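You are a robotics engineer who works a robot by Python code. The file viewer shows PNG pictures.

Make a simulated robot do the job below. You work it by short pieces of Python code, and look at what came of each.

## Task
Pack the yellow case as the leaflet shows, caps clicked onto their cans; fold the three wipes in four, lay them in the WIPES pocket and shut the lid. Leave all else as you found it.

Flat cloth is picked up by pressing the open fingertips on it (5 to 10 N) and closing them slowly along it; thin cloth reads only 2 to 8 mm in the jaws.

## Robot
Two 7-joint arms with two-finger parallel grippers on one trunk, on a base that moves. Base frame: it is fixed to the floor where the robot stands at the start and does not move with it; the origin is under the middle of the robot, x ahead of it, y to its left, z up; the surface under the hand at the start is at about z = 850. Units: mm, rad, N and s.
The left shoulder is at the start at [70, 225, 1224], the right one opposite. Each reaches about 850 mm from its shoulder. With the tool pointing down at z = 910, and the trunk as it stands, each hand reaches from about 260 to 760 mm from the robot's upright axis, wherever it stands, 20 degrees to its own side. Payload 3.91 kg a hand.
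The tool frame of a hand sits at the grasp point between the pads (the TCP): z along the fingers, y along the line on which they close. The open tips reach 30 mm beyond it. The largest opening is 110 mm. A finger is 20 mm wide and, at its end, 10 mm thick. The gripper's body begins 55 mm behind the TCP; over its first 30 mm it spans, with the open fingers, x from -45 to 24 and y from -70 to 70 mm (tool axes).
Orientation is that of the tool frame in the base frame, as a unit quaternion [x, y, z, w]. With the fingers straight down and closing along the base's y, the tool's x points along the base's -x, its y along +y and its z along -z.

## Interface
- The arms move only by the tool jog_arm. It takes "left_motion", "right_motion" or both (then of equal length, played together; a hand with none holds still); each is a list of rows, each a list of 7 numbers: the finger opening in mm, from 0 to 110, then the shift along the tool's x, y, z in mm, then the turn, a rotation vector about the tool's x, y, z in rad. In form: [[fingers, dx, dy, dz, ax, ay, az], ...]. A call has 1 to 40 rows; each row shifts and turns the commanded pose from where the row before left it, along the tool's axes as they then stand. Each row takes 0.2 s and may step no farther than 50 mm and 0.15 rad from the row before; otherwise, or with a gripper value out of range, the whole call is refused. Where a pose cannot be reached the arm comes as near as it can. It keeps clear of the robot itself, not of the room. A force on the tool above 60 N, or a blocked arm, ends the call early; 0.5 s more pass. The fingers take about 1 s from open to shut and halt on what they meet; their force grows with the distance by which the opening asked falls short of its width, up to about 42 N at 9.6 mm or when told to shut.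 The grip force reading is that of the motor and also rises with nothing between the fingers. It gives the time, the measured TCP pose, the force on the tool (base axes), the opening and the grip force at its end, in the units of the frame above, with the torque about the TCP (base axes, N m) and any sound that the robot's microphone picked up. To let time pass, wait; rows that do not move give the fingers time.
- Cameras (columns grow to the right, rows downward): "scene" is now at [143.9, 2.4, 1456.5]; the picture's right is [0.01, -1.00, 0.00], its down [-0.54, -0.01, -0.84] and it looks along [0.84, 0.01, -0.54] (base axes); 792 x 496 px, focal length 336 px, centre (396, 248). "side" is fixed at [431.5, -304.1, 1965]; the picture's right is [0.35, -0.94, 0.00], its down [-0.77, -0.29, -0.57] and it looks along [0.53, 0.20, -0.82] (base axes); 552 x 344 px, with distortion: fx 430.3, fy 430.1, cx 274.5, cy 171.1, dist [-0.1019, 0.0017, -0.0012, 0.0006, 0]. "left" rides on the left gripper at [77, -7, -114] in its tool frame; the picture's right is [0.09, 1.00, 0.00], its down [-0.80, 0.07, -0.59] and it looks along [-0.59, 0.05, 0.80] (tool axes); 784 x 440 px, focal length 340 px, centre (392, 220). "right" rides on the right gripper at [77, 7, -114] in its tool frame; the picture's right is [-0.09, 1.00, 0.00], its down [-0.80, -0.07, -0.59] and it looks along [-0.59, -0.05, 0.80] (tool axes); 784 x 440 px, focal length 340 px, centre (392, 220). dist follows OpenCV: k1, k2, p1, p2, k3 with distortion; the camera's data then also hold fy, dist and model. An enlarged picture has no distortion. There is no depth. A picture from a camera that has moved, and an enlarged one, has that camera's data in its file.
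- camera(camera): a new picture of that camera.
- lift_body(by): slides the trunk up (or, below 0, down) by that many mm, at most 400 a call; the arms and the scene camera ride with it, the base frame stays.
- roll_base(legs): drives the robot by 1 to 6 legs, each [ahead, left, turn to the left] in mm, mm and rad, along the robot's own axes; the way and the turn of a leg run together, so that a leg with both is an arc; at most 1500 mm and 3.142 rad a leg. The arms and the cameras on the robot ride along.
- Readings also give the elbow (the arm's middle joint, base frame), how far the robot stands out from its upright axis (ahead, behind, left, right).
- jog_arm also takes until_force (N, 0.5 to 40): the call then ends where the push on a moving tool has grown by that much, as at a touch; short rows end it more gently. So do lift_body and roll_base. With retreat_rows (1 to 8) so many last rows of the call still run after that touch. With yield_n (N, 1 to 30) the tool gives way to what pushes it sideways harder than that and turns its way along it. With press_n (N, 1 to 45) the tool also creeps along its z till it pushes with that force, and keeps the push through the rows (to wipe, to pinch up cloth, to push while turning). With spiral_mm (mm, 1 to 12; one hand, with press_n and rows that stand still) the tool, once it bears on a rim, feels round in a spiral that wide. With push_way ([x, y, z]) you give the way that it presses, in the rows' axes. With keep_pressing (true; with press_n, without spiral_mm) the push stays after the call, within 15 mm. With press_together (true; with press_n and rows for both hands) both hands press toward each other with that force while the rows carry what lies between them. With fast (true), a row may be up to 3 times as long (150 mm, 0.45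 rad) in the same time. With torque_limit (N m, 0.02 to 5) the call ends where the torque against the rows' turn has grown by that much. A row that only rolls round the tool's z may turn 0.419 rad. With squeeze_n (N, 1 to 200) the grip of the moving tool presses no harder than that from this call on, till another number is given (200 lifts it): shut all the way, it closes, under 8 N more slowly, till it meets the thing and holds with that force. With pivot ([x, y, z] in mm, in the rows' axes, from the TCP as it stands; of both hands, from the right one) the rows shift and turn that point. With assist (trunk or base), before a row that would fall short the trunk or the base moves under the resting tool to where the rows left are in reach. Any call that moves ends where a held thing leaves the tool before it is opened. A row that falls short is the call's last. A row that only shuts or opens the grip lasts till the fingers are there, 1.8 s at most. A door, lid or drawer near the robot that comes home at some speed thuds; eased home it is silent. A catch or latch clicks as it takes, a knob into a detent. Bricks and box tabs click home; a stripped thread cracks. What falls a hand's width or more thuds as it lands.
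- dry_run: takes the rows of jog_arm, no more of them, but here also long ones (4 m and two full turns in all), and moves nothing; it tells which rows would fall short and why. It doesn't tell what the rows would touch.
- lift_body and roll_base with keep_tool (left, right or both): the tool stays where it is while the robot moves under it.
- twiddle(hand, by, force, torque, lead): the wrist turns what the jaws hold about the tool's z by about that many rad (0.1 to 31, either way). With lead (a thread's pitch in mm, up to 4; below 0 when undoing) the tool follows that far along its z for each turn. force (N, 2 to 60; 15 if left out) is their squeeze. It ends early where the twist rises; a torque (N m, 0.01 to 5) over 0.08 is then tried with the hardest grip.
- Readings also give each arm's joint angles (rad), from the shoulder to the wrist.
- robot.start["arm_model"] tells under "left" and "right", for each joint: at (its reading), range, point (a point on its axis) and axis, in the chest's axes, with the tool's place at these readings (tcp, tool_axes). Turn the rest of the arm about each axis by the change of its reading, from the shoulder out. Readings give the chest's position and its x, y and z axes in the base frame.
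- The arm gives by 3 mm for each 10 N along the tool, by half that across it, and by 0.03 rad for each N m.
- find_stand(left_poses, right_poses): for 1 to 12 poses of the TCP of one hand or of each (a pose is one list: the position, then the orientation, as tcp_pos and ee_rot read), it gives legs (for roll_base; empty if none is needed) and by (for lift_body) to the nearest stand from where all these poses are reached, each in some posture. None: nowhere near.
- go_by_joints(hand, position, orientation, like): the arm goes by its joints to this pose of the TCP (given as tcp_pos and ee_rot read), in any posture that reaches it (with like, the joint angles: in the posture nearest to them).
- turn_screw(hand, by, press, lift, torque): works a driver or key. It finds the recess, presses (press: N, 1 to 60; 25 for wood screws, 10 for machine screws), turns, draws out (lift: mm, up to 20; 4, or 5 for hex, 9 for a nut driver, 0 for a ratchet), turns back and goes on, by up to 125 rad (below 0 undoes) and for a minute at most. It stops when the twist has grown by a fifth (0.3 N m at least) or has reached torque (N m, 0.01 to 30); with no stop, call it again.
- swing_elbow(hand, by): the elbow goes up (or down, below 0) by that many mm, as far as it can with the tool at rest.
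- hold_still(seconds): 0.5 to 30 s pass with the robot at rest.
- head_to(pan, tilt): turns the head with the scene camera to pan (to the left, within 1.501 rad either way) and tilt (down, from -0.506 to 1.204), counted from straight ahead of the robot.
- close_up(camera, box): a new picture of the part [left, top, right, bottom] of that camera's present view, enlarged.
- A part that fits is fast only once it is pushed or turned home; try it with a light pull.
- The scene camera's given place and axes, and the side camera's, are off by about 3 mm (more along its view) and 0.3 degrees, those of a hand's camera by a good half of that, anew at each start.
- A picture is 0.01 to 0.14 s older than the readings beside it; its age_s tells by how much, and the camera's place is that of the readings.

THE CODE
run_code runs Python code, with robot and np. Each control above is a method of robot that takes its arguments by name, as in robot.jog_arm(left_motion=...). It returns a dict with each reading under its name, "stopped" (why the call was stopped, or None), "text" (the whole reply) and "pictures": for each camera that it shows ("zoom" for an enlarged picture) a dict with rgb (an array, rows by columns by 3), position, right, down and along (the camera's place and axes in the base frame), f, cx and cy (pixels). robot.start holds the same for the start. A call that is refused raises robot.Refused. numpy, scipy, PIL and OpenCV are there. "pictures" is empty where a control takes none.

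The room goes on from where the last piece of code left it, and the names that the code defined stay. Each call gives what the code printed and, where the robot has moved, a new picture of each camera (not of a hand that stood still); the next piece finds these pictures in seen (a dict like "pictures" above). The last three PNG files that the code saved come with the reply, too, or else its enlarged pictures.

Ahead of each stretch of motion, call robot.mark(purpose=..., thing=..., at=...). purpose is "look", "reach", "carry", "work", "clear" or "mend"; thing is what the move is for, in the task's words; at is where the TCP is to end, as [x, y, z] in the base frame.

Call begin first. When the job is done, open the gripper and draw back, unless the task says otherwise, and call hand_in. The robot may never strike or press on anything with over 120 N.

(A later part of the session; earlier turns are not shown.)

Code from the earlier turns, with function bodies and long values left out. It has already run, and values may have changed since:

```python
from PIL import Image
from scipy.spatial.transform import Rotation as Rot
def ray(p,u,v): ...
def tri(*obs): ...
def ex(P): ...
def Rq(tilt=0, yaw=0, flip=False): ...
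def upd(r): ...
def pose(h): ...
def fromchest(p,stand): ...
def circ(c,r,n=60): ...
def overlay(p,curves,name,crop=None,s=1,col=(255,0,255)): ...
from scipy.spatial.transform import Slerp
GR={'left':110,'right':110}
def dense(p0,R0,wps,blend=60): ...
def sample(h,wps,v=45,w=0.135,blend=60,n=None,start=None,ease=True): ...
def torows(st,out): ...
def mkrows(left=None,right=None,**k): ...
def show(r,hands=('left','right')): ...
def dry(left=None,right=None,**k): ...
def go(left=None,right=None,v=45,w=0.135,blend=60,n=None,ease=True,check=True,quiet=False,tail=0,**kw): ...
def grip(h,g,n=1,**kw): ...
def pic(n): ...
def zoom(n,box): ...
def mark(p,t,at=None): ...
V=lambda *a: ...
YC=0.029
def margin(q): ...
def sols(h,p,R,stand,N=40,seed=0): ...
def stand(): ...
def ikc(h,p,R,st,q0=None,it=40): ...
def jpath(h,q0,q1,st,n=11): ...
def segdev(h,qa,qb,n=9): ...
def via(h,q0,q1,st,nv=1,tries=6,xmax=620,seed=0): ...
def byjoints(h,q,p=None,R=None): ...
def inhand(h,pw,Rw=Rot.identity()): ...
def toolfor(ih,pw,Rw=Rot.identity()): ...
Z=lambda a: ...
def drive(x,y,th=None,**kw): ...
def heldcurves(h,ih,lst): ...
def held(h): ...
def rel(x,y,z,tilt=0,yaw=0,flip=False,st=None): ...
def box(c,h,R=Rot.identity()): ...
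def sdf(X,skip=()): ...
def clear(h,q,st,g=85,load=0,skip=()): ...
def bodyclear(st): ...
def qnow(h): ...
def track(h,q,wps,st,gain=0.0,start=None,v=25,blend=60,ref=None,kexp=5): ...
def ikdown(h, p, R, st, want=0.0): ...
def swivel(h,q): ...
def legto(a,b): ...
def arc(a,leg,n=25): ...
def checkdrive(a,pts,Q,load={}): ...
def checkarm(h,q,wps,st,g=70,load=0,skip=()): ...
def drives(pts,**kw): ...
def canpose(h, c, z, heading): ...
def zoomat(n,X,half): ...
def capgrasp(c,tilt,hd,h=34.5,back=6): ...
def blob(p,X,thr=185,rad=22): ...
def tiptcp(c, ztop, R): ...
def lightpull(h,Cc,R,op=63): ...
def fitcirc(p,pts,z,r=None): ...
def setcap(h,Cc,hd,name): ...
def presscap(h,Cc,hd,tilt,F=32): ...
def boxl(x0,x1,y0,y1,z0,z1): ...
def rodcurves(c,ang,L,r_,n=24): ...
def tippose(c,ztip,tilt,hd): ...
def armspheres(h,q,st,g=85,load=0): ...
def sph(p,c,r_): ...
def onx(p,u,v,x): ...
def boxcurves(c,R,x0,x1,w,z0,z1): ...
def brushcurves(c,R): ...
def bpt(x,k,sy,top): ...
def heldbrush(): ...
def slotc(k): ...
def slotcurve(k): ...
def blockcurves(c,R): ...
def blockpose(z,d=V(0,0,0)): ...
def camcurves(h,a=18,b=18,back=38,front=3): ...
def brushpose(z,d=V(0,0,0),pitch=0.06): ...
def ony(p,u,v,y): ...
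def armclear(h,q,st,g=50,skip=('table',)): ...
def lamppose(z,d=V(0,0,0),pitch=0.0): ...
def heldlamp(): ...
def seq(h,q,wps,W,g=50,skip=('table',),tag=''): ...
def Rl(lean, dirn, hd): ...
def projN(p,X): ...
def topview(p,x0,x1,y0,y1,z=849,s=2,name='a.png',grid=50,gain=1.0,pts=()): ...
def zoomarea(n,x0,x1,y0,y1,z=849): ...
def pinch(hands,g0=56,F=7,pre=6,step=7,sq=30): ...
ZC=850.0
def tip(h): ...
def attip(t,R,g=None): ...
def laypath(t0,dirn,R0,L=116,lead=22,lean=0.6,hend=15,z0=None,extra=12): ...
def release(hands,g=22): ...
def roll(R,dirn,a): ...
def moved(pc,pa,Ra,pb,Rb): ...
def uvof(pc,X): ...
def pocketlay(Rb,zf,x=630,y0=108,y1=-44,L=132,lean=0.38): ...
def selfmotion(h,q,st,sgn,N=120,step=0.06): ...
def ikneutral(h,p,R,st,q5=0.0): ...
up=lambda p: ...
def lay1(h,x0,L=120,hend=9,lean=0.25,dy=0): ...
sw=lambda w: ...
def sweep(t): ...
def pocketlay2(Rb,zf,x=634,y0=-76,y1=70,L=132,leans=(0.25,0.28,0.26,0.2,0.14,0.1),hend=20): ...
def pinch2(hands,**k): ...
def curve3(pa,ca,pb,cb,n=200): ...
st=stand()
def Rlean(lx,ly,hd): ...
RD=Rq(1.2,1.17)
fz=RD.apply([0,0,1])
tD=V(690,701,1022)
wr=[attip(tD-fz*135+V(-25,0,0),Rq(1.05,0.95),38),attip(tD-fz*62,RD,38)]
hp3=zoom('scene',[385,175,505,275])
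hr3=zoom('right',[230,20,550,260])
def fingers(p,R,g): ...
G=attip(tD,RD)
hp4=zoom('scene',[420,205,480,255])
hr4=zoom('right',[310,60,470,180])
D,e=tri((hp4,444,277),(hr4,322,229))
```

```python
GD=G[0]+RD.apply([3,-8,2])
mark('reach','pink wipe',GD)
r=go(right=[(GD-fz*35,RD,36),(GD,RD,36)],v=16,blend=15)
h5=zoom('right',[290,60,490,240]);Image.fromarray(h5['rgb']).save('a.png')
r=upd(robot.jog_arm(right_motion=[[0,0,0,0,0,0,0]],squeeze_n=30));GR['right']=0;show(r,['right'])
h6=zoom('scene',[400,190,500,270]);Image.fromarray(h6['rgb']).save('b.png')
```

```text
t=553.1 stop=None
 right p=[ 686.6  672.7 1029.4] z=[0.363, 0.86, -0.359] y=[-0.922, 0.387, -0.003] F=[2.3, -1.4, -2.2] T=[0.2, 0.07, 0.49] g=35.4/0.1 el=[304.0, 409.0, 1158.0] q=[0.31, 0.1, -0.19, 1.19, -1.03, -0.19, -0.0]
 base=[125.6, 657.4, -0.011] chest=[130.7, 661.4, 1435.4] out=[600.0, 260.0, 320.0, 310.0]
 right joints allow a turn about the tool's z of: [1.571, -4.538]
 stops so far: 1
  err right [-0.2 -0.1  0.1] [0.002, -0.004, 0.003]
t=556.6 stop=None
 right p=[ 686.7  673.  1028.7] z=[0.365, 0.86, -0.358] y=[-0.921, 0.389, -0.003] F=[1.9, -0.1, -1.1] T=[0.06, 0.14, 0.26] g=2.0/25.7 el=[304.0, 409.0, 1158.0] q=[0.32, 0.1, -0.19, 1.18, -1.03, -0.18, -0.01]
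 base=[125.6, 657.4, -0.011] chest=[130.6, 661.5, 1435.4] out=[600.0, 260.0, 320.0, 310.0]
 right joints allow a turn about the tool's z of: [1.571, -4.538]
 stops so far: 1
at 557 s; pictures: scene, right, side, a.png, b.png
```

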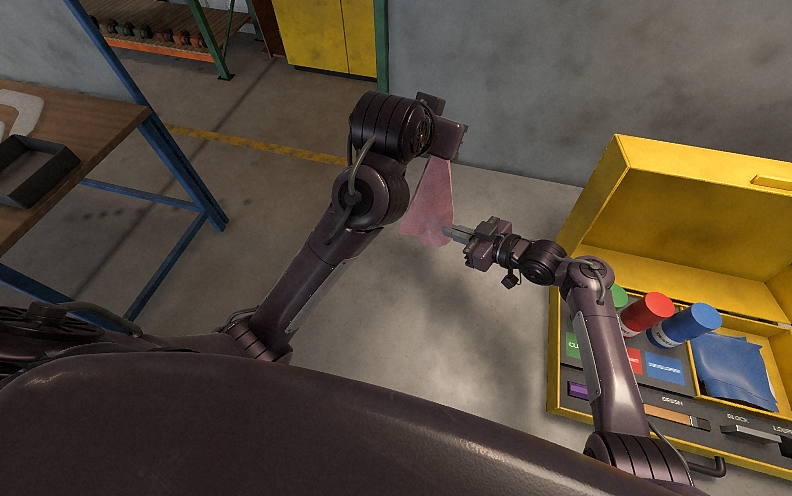

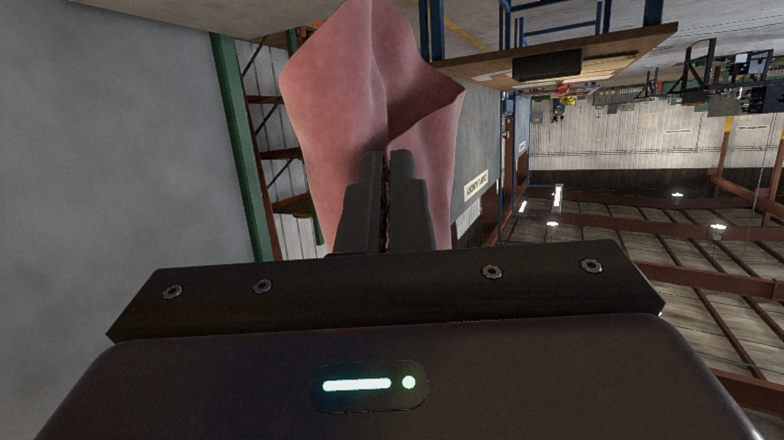

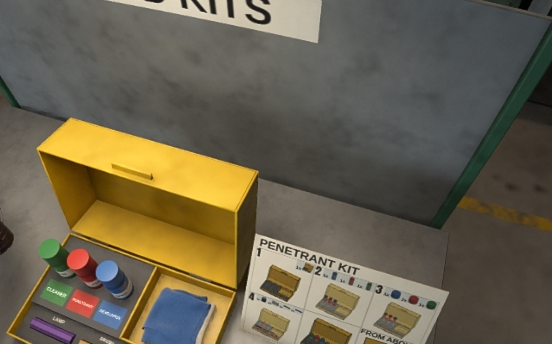

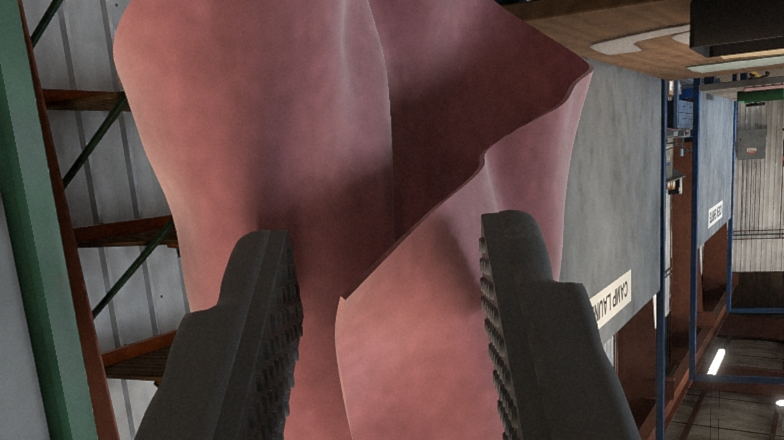

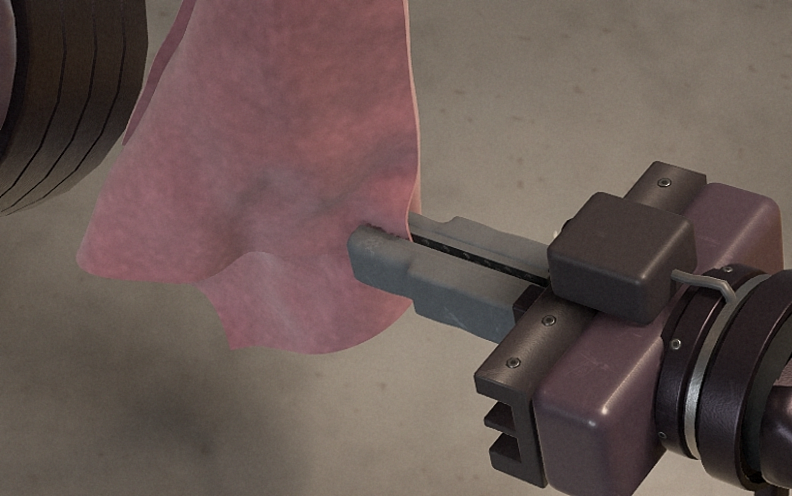

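```python
def syncrows(PL,PR):
    return {'left_motion':torows(pose('left'),PL),'right_motion':torows(pose('right'),PR)}
def gosync(PL,PR,run=True,**kw):
    m=syncrows(PL,PR);t=robot.dry_run(**m)['text']
    if not run:return t
    if 'every row is in reach' not in t: raise RuntimeError(t)
    r=upd(robot.jog_arm(**m,**kw));GR['left']=PL[-1][2];GR['right']=PR[-1][2];show(r,['left','right']);return r
tA,tDn=tip('left'),tip('right');RA0,RD0=pose('left')[1],pose('right')[1]
print(np.linalg.norm(tA-tDn))
def stretch(M1,RA1,RD1,L1=250,N=18):
    M0=(tA+tDn)/2;d0=(tA-tDn);L0=np.linalg.norm(d0);d0/=L0;d1=V(0,1,0)
    ax=np.cross(d0,d1);ang=np.arcsin(min(1,np.linalg.norm(ax)));ax/=np.linalg.norm(ax)
    sA=Slerp([0,1],Rot.concatenate([RA0,RA1]));sD=Slerp([0,1],Rot.concatenate([RD0,RD1]));PL=[];PR=[]
    for k in range(1,N+1):
        u=k/N;u=0.5*u+0.5*u*u*(3-2*u)
        d=Rot.from_rotvec(ax*ang*u).apply(d0);L=L0+(L1-L0)*u-22*np.sin(np.pi*u);M=M0+(M1-M0)*u+V(0,0,22)*np.sin(np.pi*u)
        PL.append(attip(M+d*L/2,sA(u),0));PR.append(attip(M-d*L/2,sD(u),0))
    return PL,PR
for M1,la,ld in [(V(700,660,1140),(0.6,-0.15),(0.6,0.15)),(V(700,680,1140),(0.6,-0.1),(0.6,0.15)),(V(700,670,1140),(0.7,-0.25),(0.7,0.25))]:
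    PL,PR=stretch(M1,Rlean(*la,np.pi/2),Rlean(*ld,np.pi/2))
    print(M1,la,gosync(PL,PR,False));seq('left',qnow('left'),PL,stand(),g=10);seq('right',qnow('right'),PR,stand(),g=10)
```

```text
249.7543244346728
[ 700.  660. 1140.] (0.6, -0.15) every row is in reach
    left worst 0.2 (331, 'lid', 20) m 0.36 sw -0.01 [0.27, -0.04, -0.37, 1.9, 1.1, -1.54, 0.86]
    right worst 0.0 (60, 'cans', 8) m 0.05 sw 0.95 [0.72, 0.57, -0.63, 1.83, -1.42, -0.92, 0.57]
[ 700.  680. 1140.] (0.6, -0.1) every row is in reach
    left worst 0.2 (331, 'lid', 20) m 0.36 sw 0.07 [0.28, 0.03, -0.39, 1.91, 1.11, -1.56, 0.88]
    right worst 0.2 (60, 'cans', 8) m 0.05 sw 0.97 [0.76, 0.54, -0.7, 1.81, -1.42, -0.94, 0.63]
[ 700.  670. 1140.] (0.7, -0.25) left hand would fall short: row 15, 16, 17, 18 (row 15: the arm would meet the robot's body; short by 12.0 mm and 0.105 rad; another posture of the arm reaches the last pose; with assist the robot looks for a place from which the rows are in reach)
    left worst 0.2 (331, 'lid', 20) m 0.05 sw -0.39 [0.07, -0.35, -0.03, 2.02, 0.45, -1.39, 1.04]
    right worst 0.0 (60, 'cans', 8) m 0.29 sw 0.62 [0.39, 0.44, -0.33, 1.92, -1.17, -1.03, 0.14]
at 557 s; pictures: scene, side
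```

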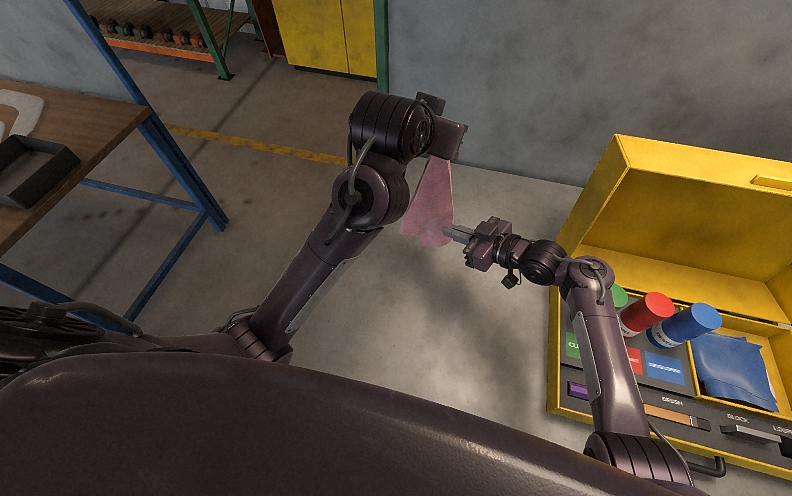

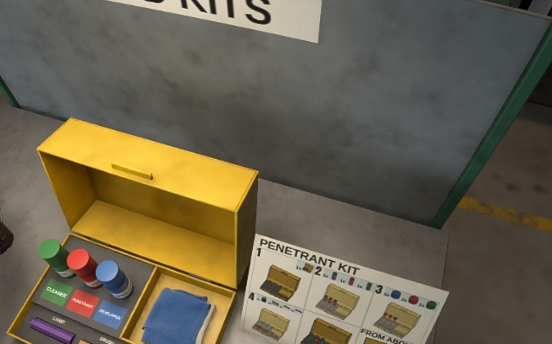

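```python
PL,PR=stretch(V(705,665,1142),Rlean(0.6,-0.15,np.pi/2),Rlean(0.68,0.12,np.pi/2),L1=248,N=18)
mark('work','pink wipe',PR[-1][0])
r=gosync(PL,PR)
hp5=zoomat('scene',V(705,665,1010),85);Image.fromarray(np.clip(hp5['rgb']*1.2,0,255).astype(np.uint8)).save('a.png')
print(tip('left'),tip('right'))
```

```text
t=560.8 stop=None
 left p=[ 687.6  792.8 1166.7] z=[0.557, -0.14, -0.819] y=[-0.83, -0.038, -0.557] F=[0.3, -0.3, 1.2] T=[0.29, 0.36, 0.06] g=1.8/22.6 el=[300.0, 867.1, 1154.0] q=[0.29, -0.04, -0.36, 1.89, 1.08, -1.56, 0.87]
 right p=[ 686.8  538.1 1165.8] z=[0.628, 0.107, -0.771] y=[-0.777, 0.038, -0.628] F=[3.6, 0.4, -1.7] T=[-0.01, 0.37, 0.07] g=2.0/25.4 el=[346.0, 327.0, 1201.0] q=[0.51, 0.39, -0.4, 1.86, -1.36, -1.18, 0.3]
 base=[125.6, 657.4, -0.011] chest=[130.8, 661.0, 1435.8] out=[590.0, 260.0, 280.0, 410.0]
 left joints allow a turn about the tool's z of: [4.538, -2.443]
 right joints allow a turn about the tool's z of: [5.411, -3.84]
 stops so far: 1
[ 704.3  788.6 1142.1] [ 705.7  541.3 1142.7]
at 562 s; pictures: scene, right, left, side, a.png
```

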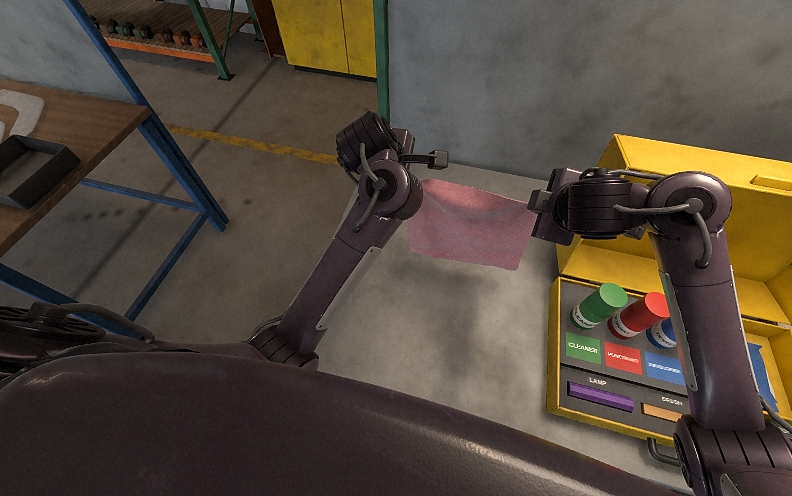

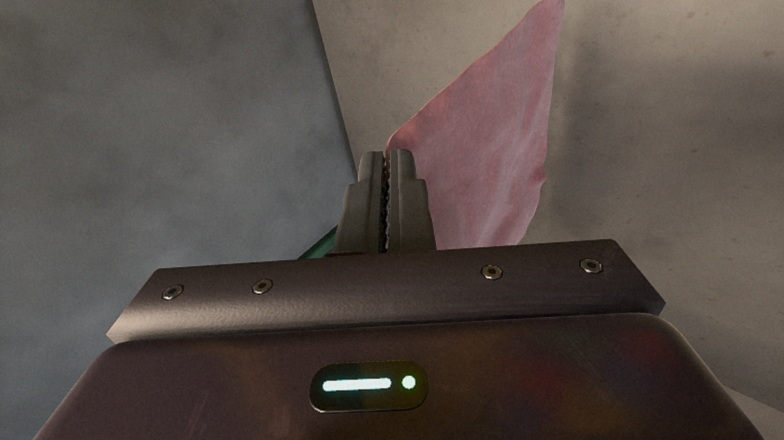

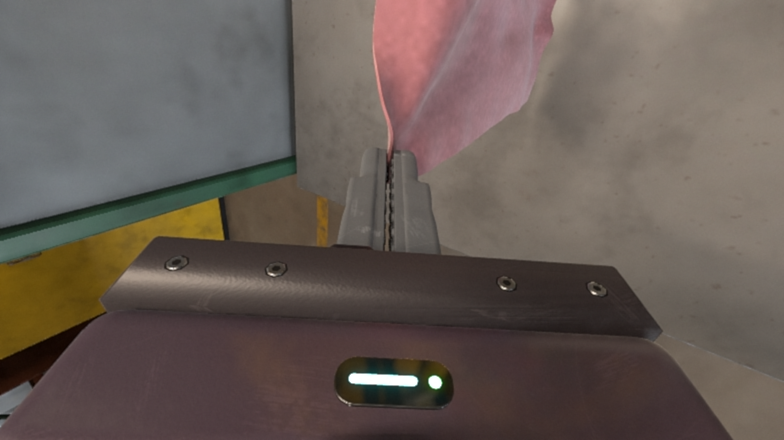

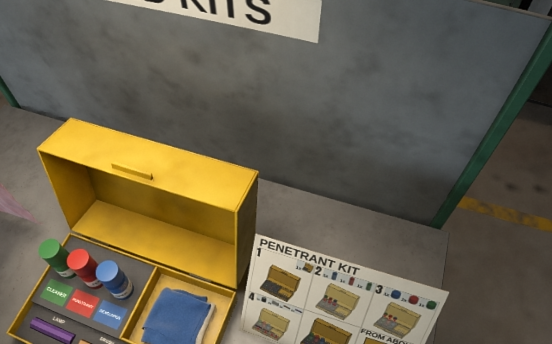

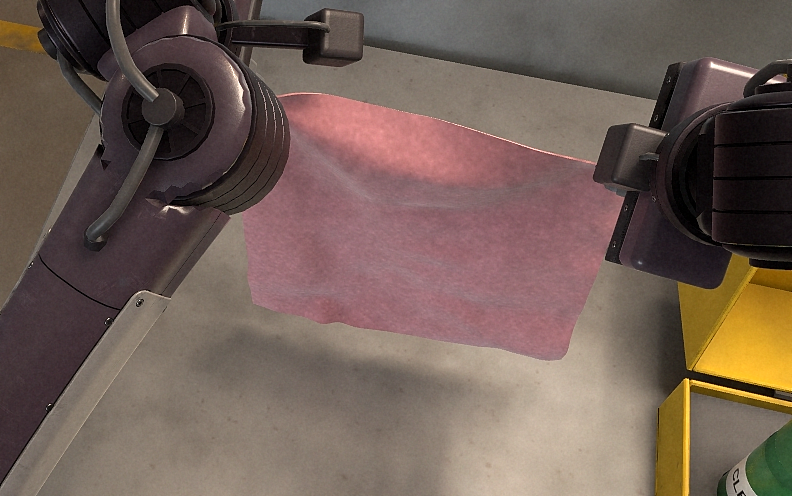

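```python
z1=zoomat('scene',V(705,665,900),34);Image.fromarray(np.clip(z1['rgb']*1.3,0,255).astype(np.uint8)).save('a.png')
z2=zoom('left',[400,0,620,180]);Image.fromarray(np.clip(z2['rgb']*1.3,0,255).astype(np.uint8)).save('b.png')
z3=zoom('side',[0,170,80,250]);Image.fromarray(np.clip(z3['rgb']*1.4,0,255).astype(np.uint8)).save('c.png')
for uv in[(253,303),(565,358),(545,360)]:
    o,d=ray(hp5,*uv);print(o+d*(712-o[0])/d[0])
```

```text
[712.  776.5 867.5]
[712.  506.2 905.7]
[712.  519.7 895. ]
at 562 s; pictures: a.png, b.png, c.png
```

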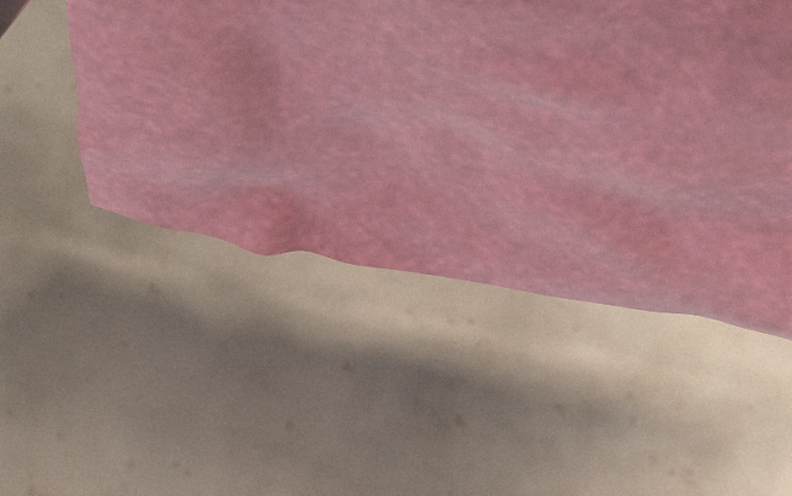

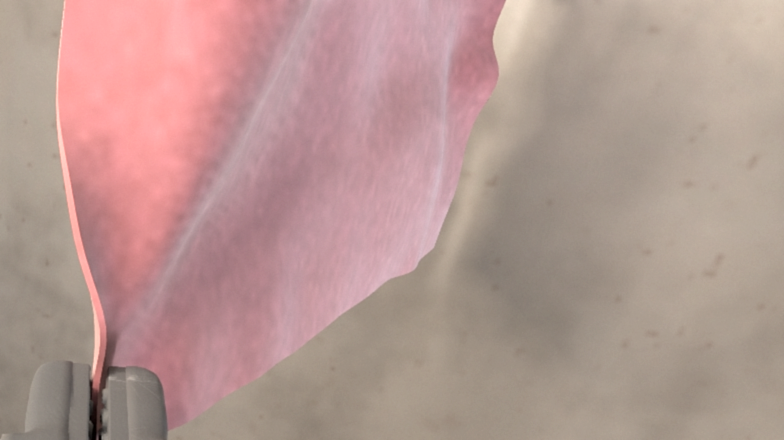

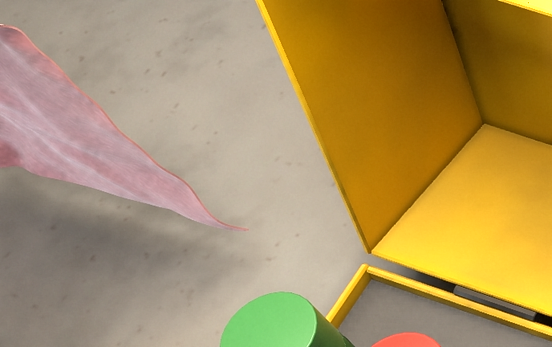

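```python
from scipy.interpolate import PchipInterpolator as PC
def twopath(keys,N,yl,yr):
    # keys: rows of x,h,forward lean,inward lean left,inward lean right; first row = now
    k=np.array(keys,float);s=np.r_[0,np.cumsum(np.hypot(*np.diff(k[:,:2],axis=0).T))];f=PC(s,k)
    w=np.minimum(1,np.minimum((np.arange(N)+1)/2.2,(N-np.arange(N))/2.6));u=np.cumsum(w)/w.sum()*s[-1]
    PL=[];PR=[]
    for x,h,l,il,ir,dl,dr,yl_,yr_ in [list(r_)+[0,0,yl,yr][len(r_)-5:] for r_ in f(u)]:
        PL.append(attip(V(x+dl,yl_,ZC+h),Rlean(l,-il,np.pi/2),0));PR.append(attip(V(x+dr,yr_,ZC+h),Rlean(l,ir,np.pi/2),0))
    return PL,PR
keys=[(705,292,0.64,0.15,0.12),(672,270,0.62,0.15,0.12),(595,228,0.55,0.12,0.12),(520,172,0.45,0.1,0.12),(468,126,0.35,0.08,0.1)]
PL,PR=twopath(keys,16,789,541)
keys2=[keys[-1],(520,138,0.25,0.08,0.1),(580,100,0.05,0.08,0.1),(610,45,-0.12,0.08,0.1),(620,12,-0.2,0.08,0.1)]
PL2,PR2=twopath(keys2,14,789,541)
print(gosync(PL,PR,False),'|',gosync(PL+PL2,PR+PR2,False))
seq('left',qnow('left'),PL+PL2,stand(),g=10);seq('right',qnow('right'),PR+PR2,stand(),g=10)
```

```text
every row is in reach | every row is in reach
    left worst 0.2 (290, 'lid', 11) m 0.07 sw -0.41 [0.45, -0.23, -0.05, 0.86, 0.97, -1.48, 0.78]
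    right worst 0.2 (31, 'cans', 11) m 0.05 sw 1.51 [0.89, 0.16, -1.12, 0.58, -1.31, -0.45, 0.21]
at 562 s; pictures: scene, side
```

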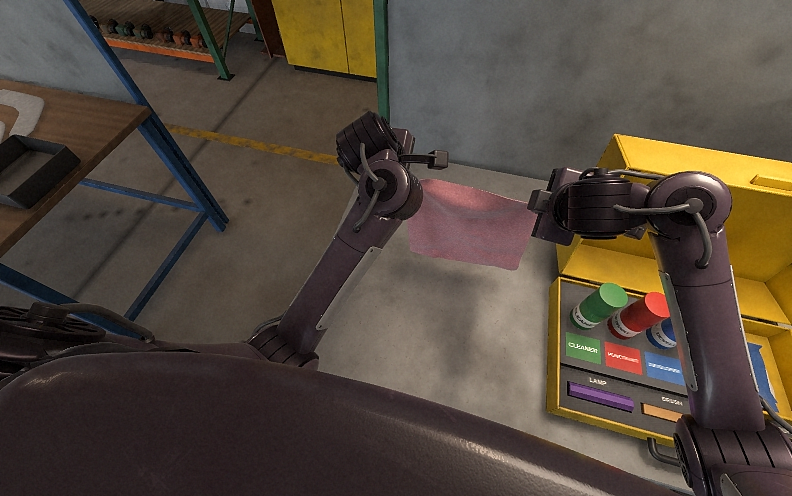

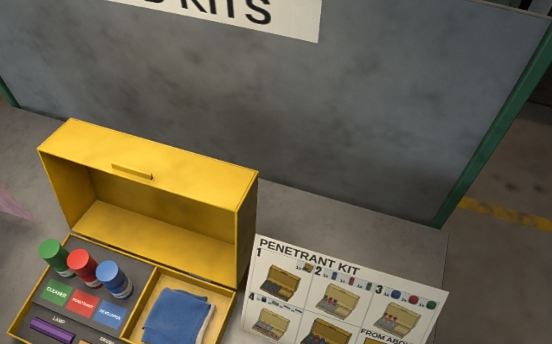

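```python
mark('work','pink wipe',PR[-1][0])
r=gosync(PL,PR)
zz=zoomarea('scene',400,740,460,850);topview(zz,400,740,460,850,z=852)
topview(pic('right'),400,740,460,850,z=852,name='b.png');topview(pic('left'),400,740,460,850,z=852,name='c.png')
```

```text
t=566.1 stop=None
 left p=[ 458.7  789.9 1003.7] z=[0.349, -0.082, -0.934] y=[-0.937, -0.013, -0.349] F=[2.2, 1.5, 1.3] T=[-0.02, 0.34, -0.17] g=1.8/22.8 el=[56.0, 840.0, 1174.0] q=[-0.56, -0.13, -0.4, 2.2, 0.93, -1.17, 0.85]
 right p=[ 456.7  538.1 1005.1] z=[0.338, 0.096, -0.936] y=[-0.941, 0.015, -0.338] F=[0.3, 0.6, -1.2] T=[-0.13, 0.02, 0.0] g=2.0/25.4 el=[277.0, 217.0, 1247.0] q=[0.38, 0.87, -1.06, 2.18, -1.04, -1.05, 0.67]
 base=[125.6, 657.4, -0.011] chest=[127.9, 660.4, 1435.5] out=[370.0, 260.0, 290.0, 520.0]
 left joints allow a turn about the tool's z of: [6.283, 0.0]
 right joints allow a turn about the tool's z of: [5.236, -4.363]
 stops so far: 1
at 566 s; pictures: scene, right, left, side, a.png, b.png, c.png
```

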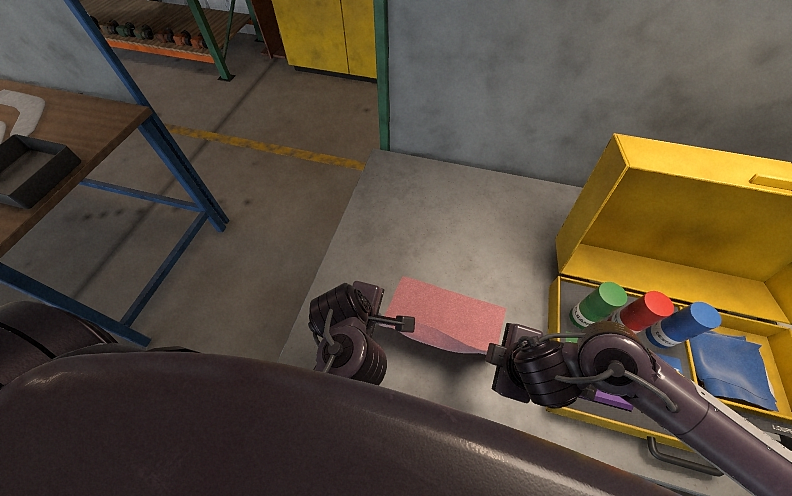

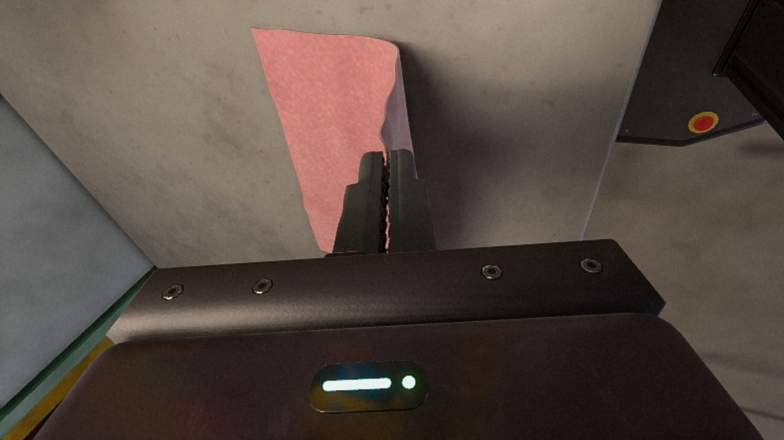

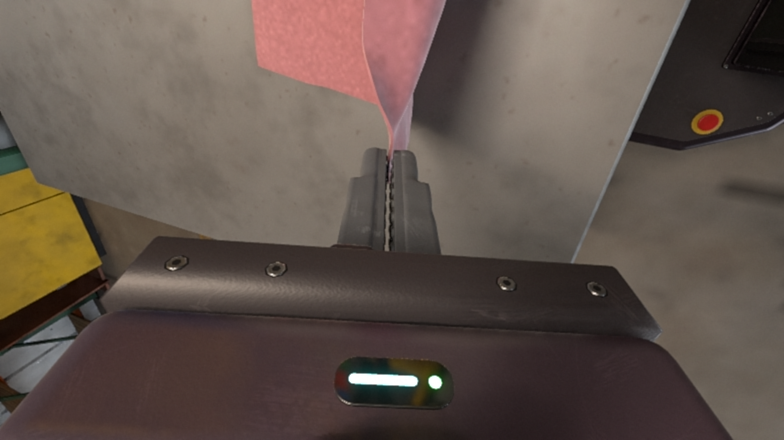

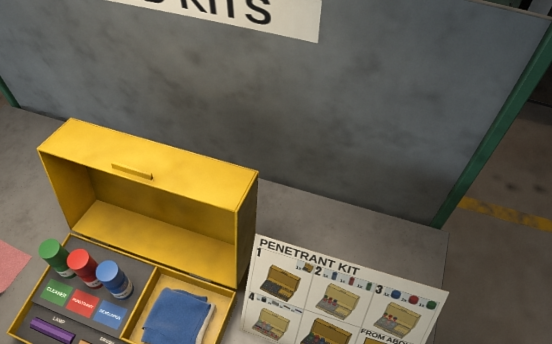

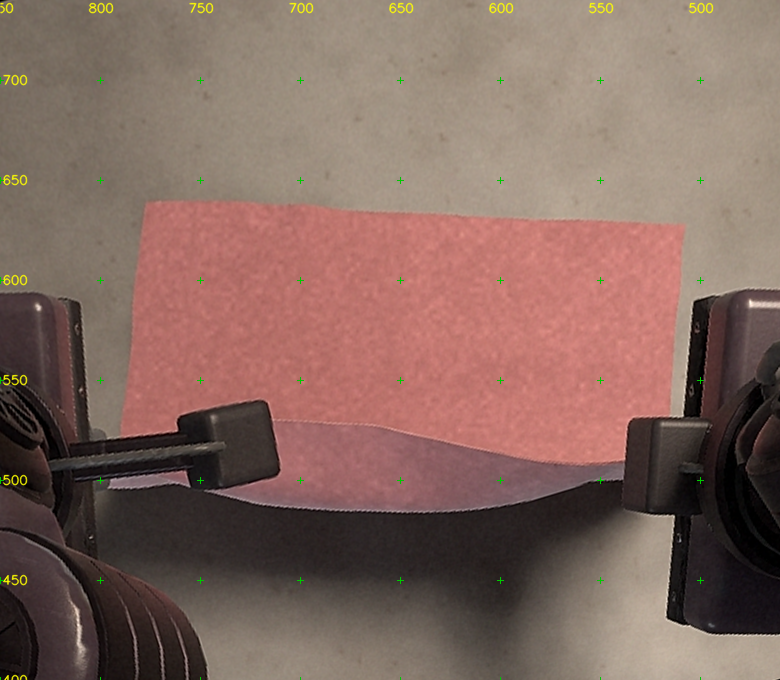

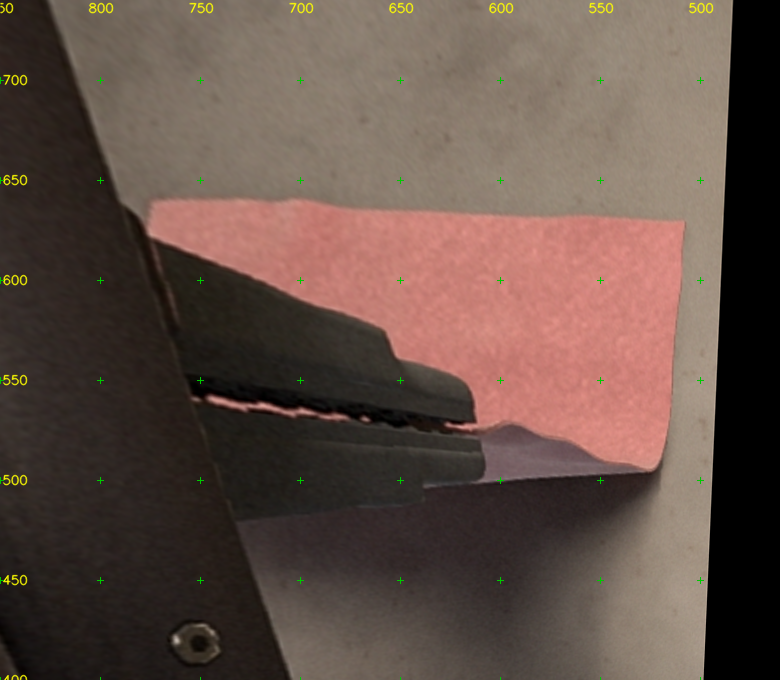

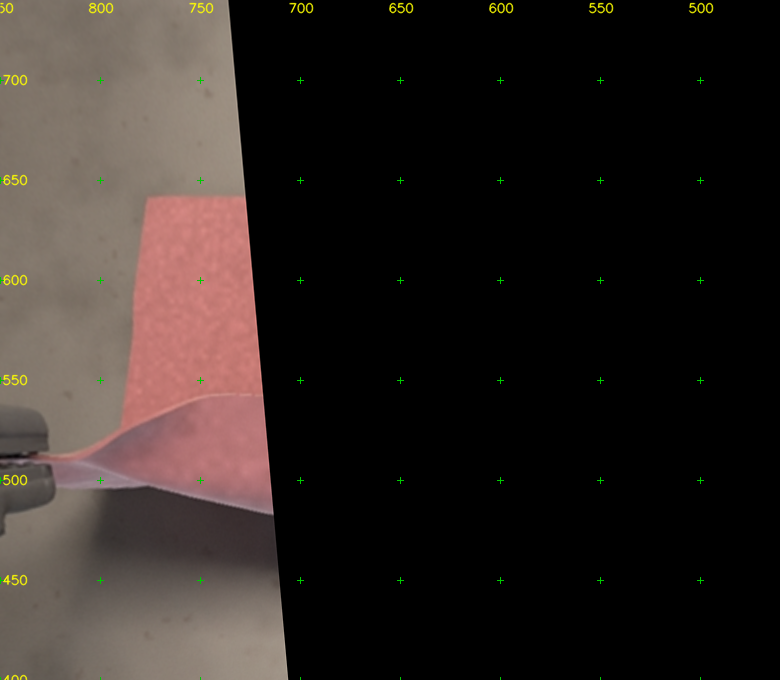

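```python
keys2=[(468,126,0.35,0.08,0.1,0,0,789,541),(500,116,0.25,0.08,0.1,3,-3,783,535),(545,92,0.1,0.07,0.08,7,-7,775,527),(578,52,-0.06,0.05,0.05,9,-9,770,522),(592,22,-0.17,0.02,0.02,10,-10,768,520),(596,9,-0.22,0,0,10,-10,767,519)]
PL2,PR2=twopath(keys2,15,0,0)
seq('left',qnow('left'),PL2,stand(),g=10);seq('right',qnow('right'),PR2,stand(),g=10)
mark('work','pink wipe',PR2[-1][0])
r=gosync(PL2,PR2)
zz=zoomarea('scene',400,740,460,850);topview(zz,400,740,460,850,z=852)
```

```text
left worst 0.2 (260, 'lid', 11) m 0.18 sw -0.3 [0.42, -0.22, -0.21, 0.87, 0.94, -1.52, 0.94]
    right worst 0.2 (22, 'cans', 11) m 0.05 sw 1.35 [0.81, 0.25, -1.08, 0.78, -1.39, -0.59, 0.34]
t=570.4 stop=None
 left p=[612.2 767.4 887.4] z=[-0.221, 0.001, -0.975] y=[-0.975, -0.006, 0.221] F=[-0.6, -0.5, -1.2] T=[-0.05, -0.01, -0.03] g=1.8/22.2 el=[312.0, 838.0, 1162.0] q=[0.33, -0.14, -0.24, 1.02, 0.44, -1.59, 1.42]
 right p=[593.3 520.2 888.6] z=[-0.215, 0.004, -0.977] y=[-0.977, -0.0, 0.215] F=[-0.4, -1.7, 1.4] T=[0.06, -0.03, -0.04] g=2.0/25.4 el=[428.0, 369.0, 1260.1] q=[0.91, 0.28, -1.34, 0.84, -1.34, -0.38, 0.45]
 base=[125.6, 657.4, -0.011] chest=[131.5, 661.2, 1435.4] out=[600.0, 260.0, 290.0, 360.0]
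 left joints allow a turn about the tool's z of: [6.283, 0.0]
 right joints allow a turn about the tool's z of: [5.061, -4.189]
 stops so far: 1
at 571 s; pictures: scene, right, left, side, a.png
```

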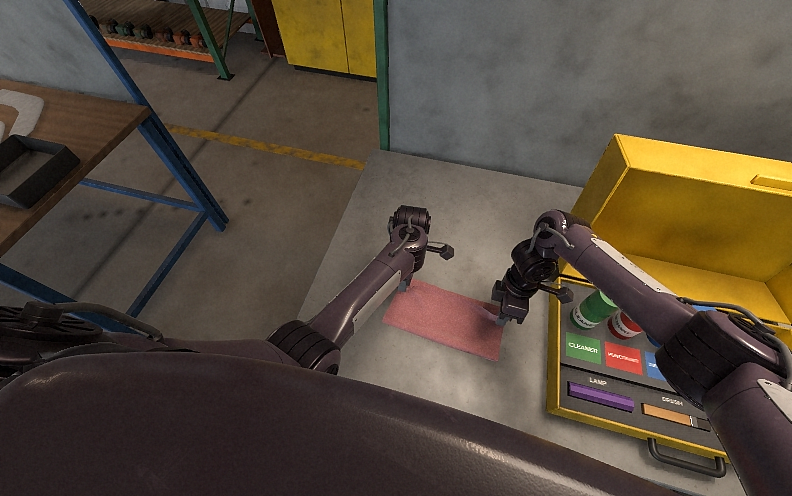

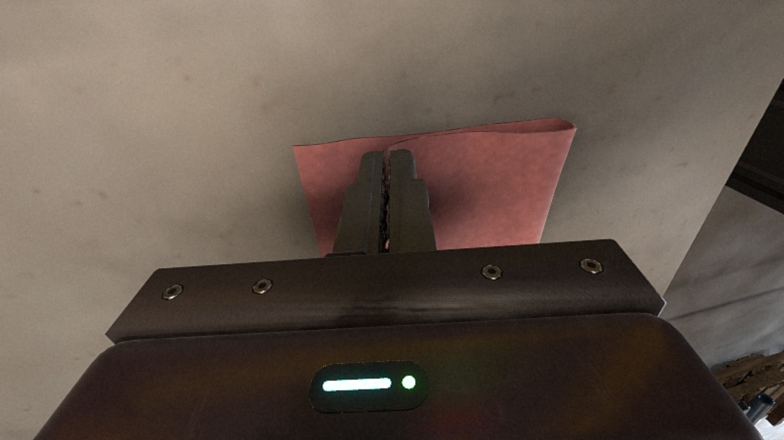

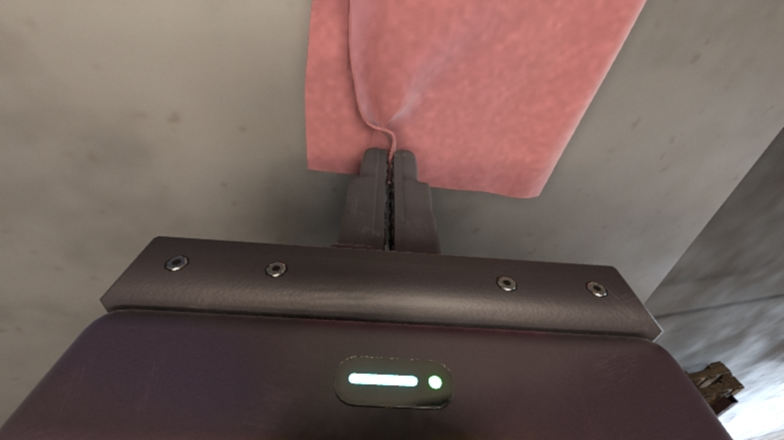

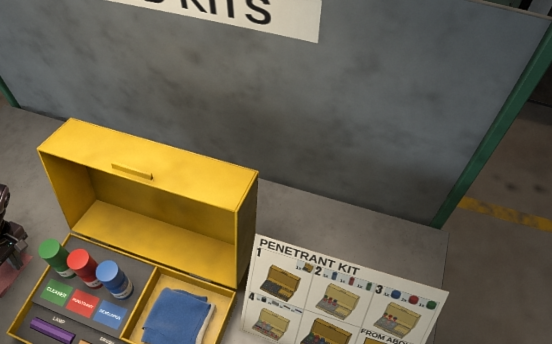

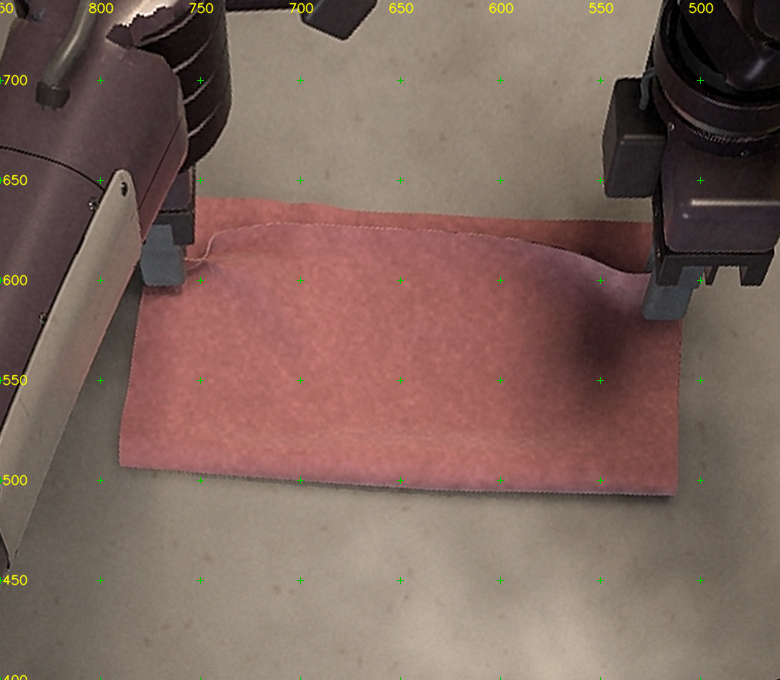

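```python
tl_,tr_=tip('left'),tip('right');RP=Rq(0,np.pi/2)
def sweep(t,dy): return [attip(t+V(27,dy,0),Rlean(-0.08,0,np.pi/2),16),attip(t+V(28,dy,40),RP,16)]
wl=sweep(tl_,3)+[(V(570,900,1010),Rl(0.3,0,0.6),40)]
wr=sweep(tr_,0)+[(V(560,555,975),Rl(0.3,0,0.6),60)]
seq('left',qnow('left'),wl,stand(),g=20);seq('right',qnow('right'),wr,stand(),g=20)
t_=dry(left=wl,right=wr,v=20,blend=8);print(t_);assert 'every' in t_
mark('clear','pink wipe',wr[-1][0])
release(['left','right'],16)
r=go(left=wl,right=wr,v=20,blend=8)
zz=zoomarea('scene',400,740,460,850);topview(zz,400,740,460,850,z=852)
topview(pic('right'),400,740,460,850,z=852,name='b.png')
```

```text
left worst 0.0 (260, 'lid', 11) m 0.26 sw -0.03 [-0.22, -0.04, 0.08, 1.99, -0.04, -1.47, 0.56]
    right worst 0.0 (24, 'cans', 11) m 0.19 sw 1.14 [0.65, 0.59, -1.14, 1.73, -1.21, -0.97, 1.68]
every row is in reach
t=574.4 stop=None
 left p=[ 570.   901.1 1009.8] z=[0.298, -0.006, -0.955] y=[-0.535, 0.827, -0.172] F=[0.1, -1.2, -0.1] T=[0.26, 0.2, 0.1] g=39.8/0.1 el=[154.0, 874.0, 1138.0] q=[-0.21, -0.05, 0.08, 1.99, -0.03, -1.47, 0.54]
 right p=[560.8 554.7 974.5] z=[0.29, 0.0, -0.957] y=[-0.54, 0.826, -0.163] F=[1.4, -0.2, -0.8] T=[-0.01, 0.22, 0.05] g=60.3/0.2 el=[356.0, 281.0, 1236.0] q=[0.65, 0.6, -1.14, 1.73, -1.21, -0.96, 1.68]
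 base=[125.6, 657.4, -0.011] chest=[129.7, 661.3, 1435.5] out=[480.0, 260.0, 300.0, 460.0]
 left joints allow a turn about the tool's z of: [4.887, -3.316]
 right joints allow a turn about the tool's z of: [4.363, -5.411]
 stops so far: 1
  err left [ 0.   1.1 -0.2] [-0.005, -0.002, -0.005]
  err right [ 0.8 -0.3 -0.5] [0.001, 0.006, -0.001]
at 574 s; pictures: scene, right, left, side, a.png, b.png
```

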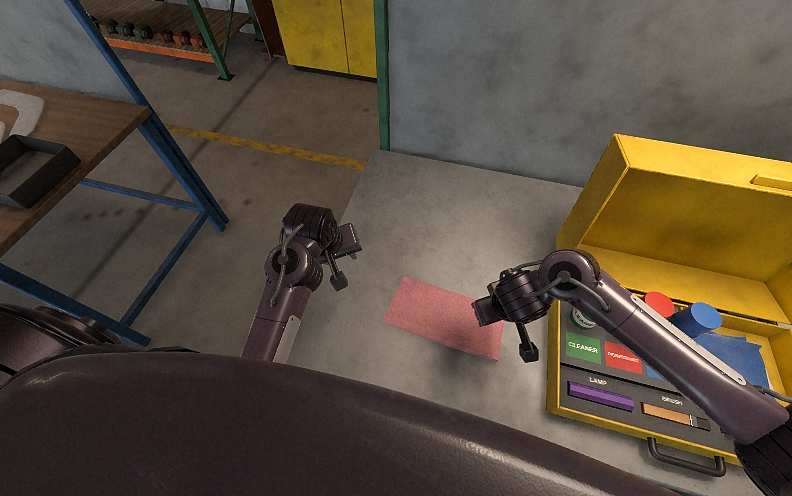

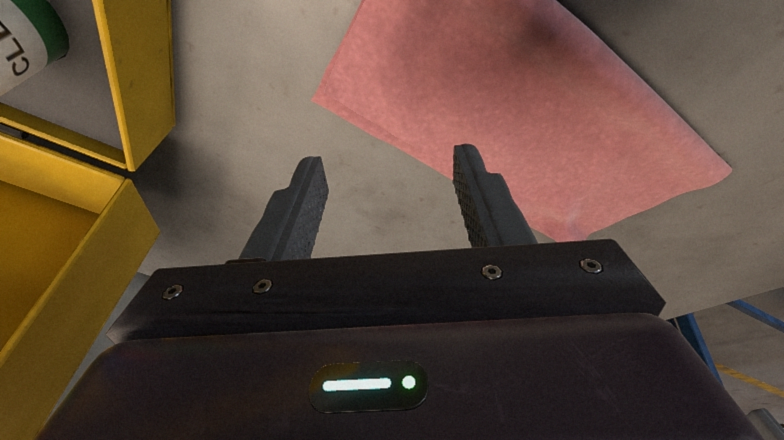

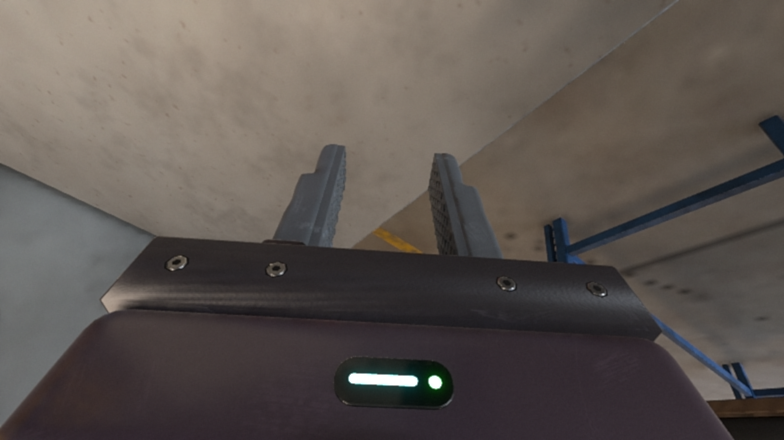

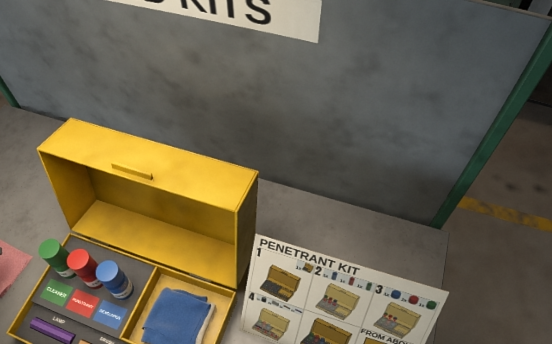

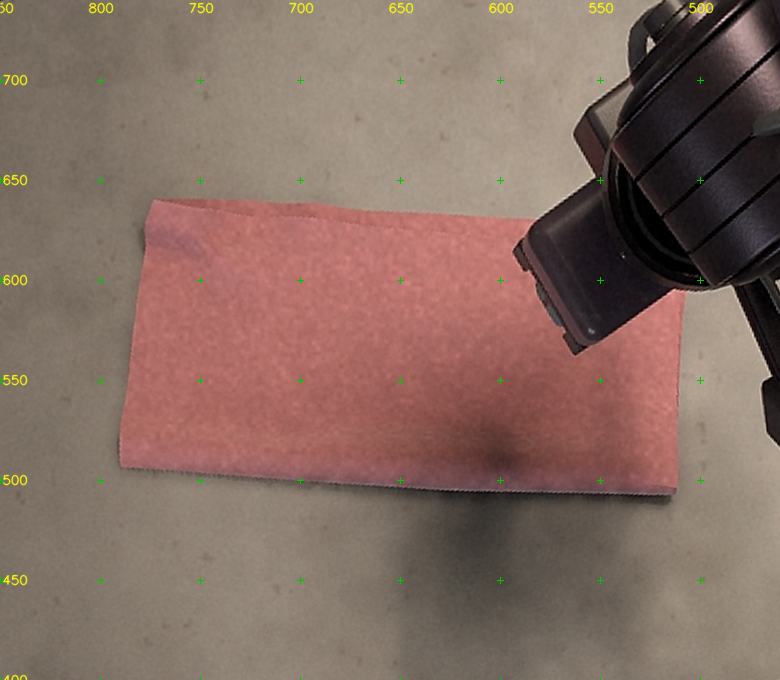

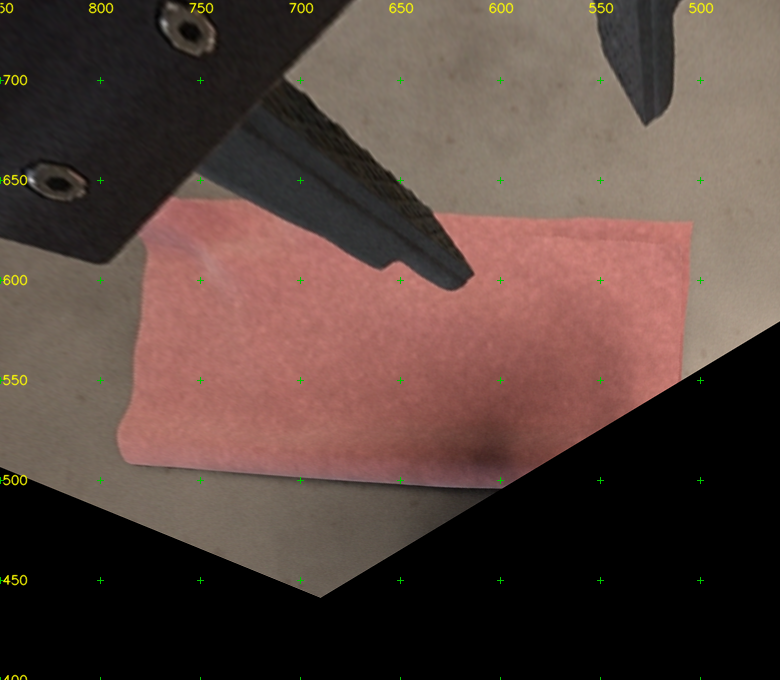

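```python
R2=Rq(0.27,-0.07);G2=tiptcp(V(561,645,0),859,R2)
wr=[(G2+V(-3,-8,45),R2,60),(G2,R2,60)]
Rc=Rq(0.3,YC)
lift=[(G2+V(0,0,70),R2,0),(G2+V(-8,-40,155),R2,0),(G2+V(-15,-110,222),Rc,0)]
t_=dry(right=wr+lift,v=30);print(t_)
q1=seq('right',qnow('right'),wr+lift,stand())
assert 'every' in t_
mark('reach','pink wipe',G2+V(0,0,-6))
r=go(right=wr,v=30)
r=pinch2(['right'],g0=60,F=8,pre=4,step=10)
zz=zoomarea('scene',400,740,460,850);topview(zz,400,740,460,850,z=852)
```

```text
every row is in reach
    right worst 0.3 (128, 'cans', 15) m 0.05 sw -0.38 [-0.08, -0.35, 0.04, 2.13, -1.11, -1.91, 0.88]
t=577.1 stop=None
 right p=[561.3 644.8 890.4] z=[0.271, -0.021, -0.962] y=[0.071, 0.997, -0.002] F=[1.1, -0.5, -1.0] T=[-0.08, 0.19, 0.17] g=60.3/0.0 el=[355.0, 366.0, 1192.0] q=[0.56, 0.29, -1.21, 1.36, -0.82, -1.06, 2.01]
 base=[125.6, 657.4, -0.011] chest=[129.6, 662.2, 1435.2] out=[480.0, 260.0, 300.0, 370.0]
 right joints allow a turn about the tool's z of: [2.967, -6.109]
 stops so far: 1
  err right [ 0.1 -0.2  0.2] [-0.003, -0.005, -0.001]
t=582.7 stop=None
 right p=[564.9 645.3 882.3] z=[0.275, -0.019, -0.961] y=[0.069, 0.998, -0.0] F=[-1.5, 0.2, 9.0] T=[-0.22, 0.05, 0.02] g=3.1/25.8 el=[357.0, 369.0, 1193.0] q=[0.57, 0.28, -1.23, 1.32, -0.78, -1.04, 1.97]
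 base=[125.5, 657.4, -0.011] chest=[128.1, 662.2, 1435.3] out=[480.0, 260.0, 300.0, 370.0]
 right joints allow a turn about the tool's z of: [2.967, -6.109]
 stops so far: 1
at 583 s; pictures: scene, right, side, a.png
```

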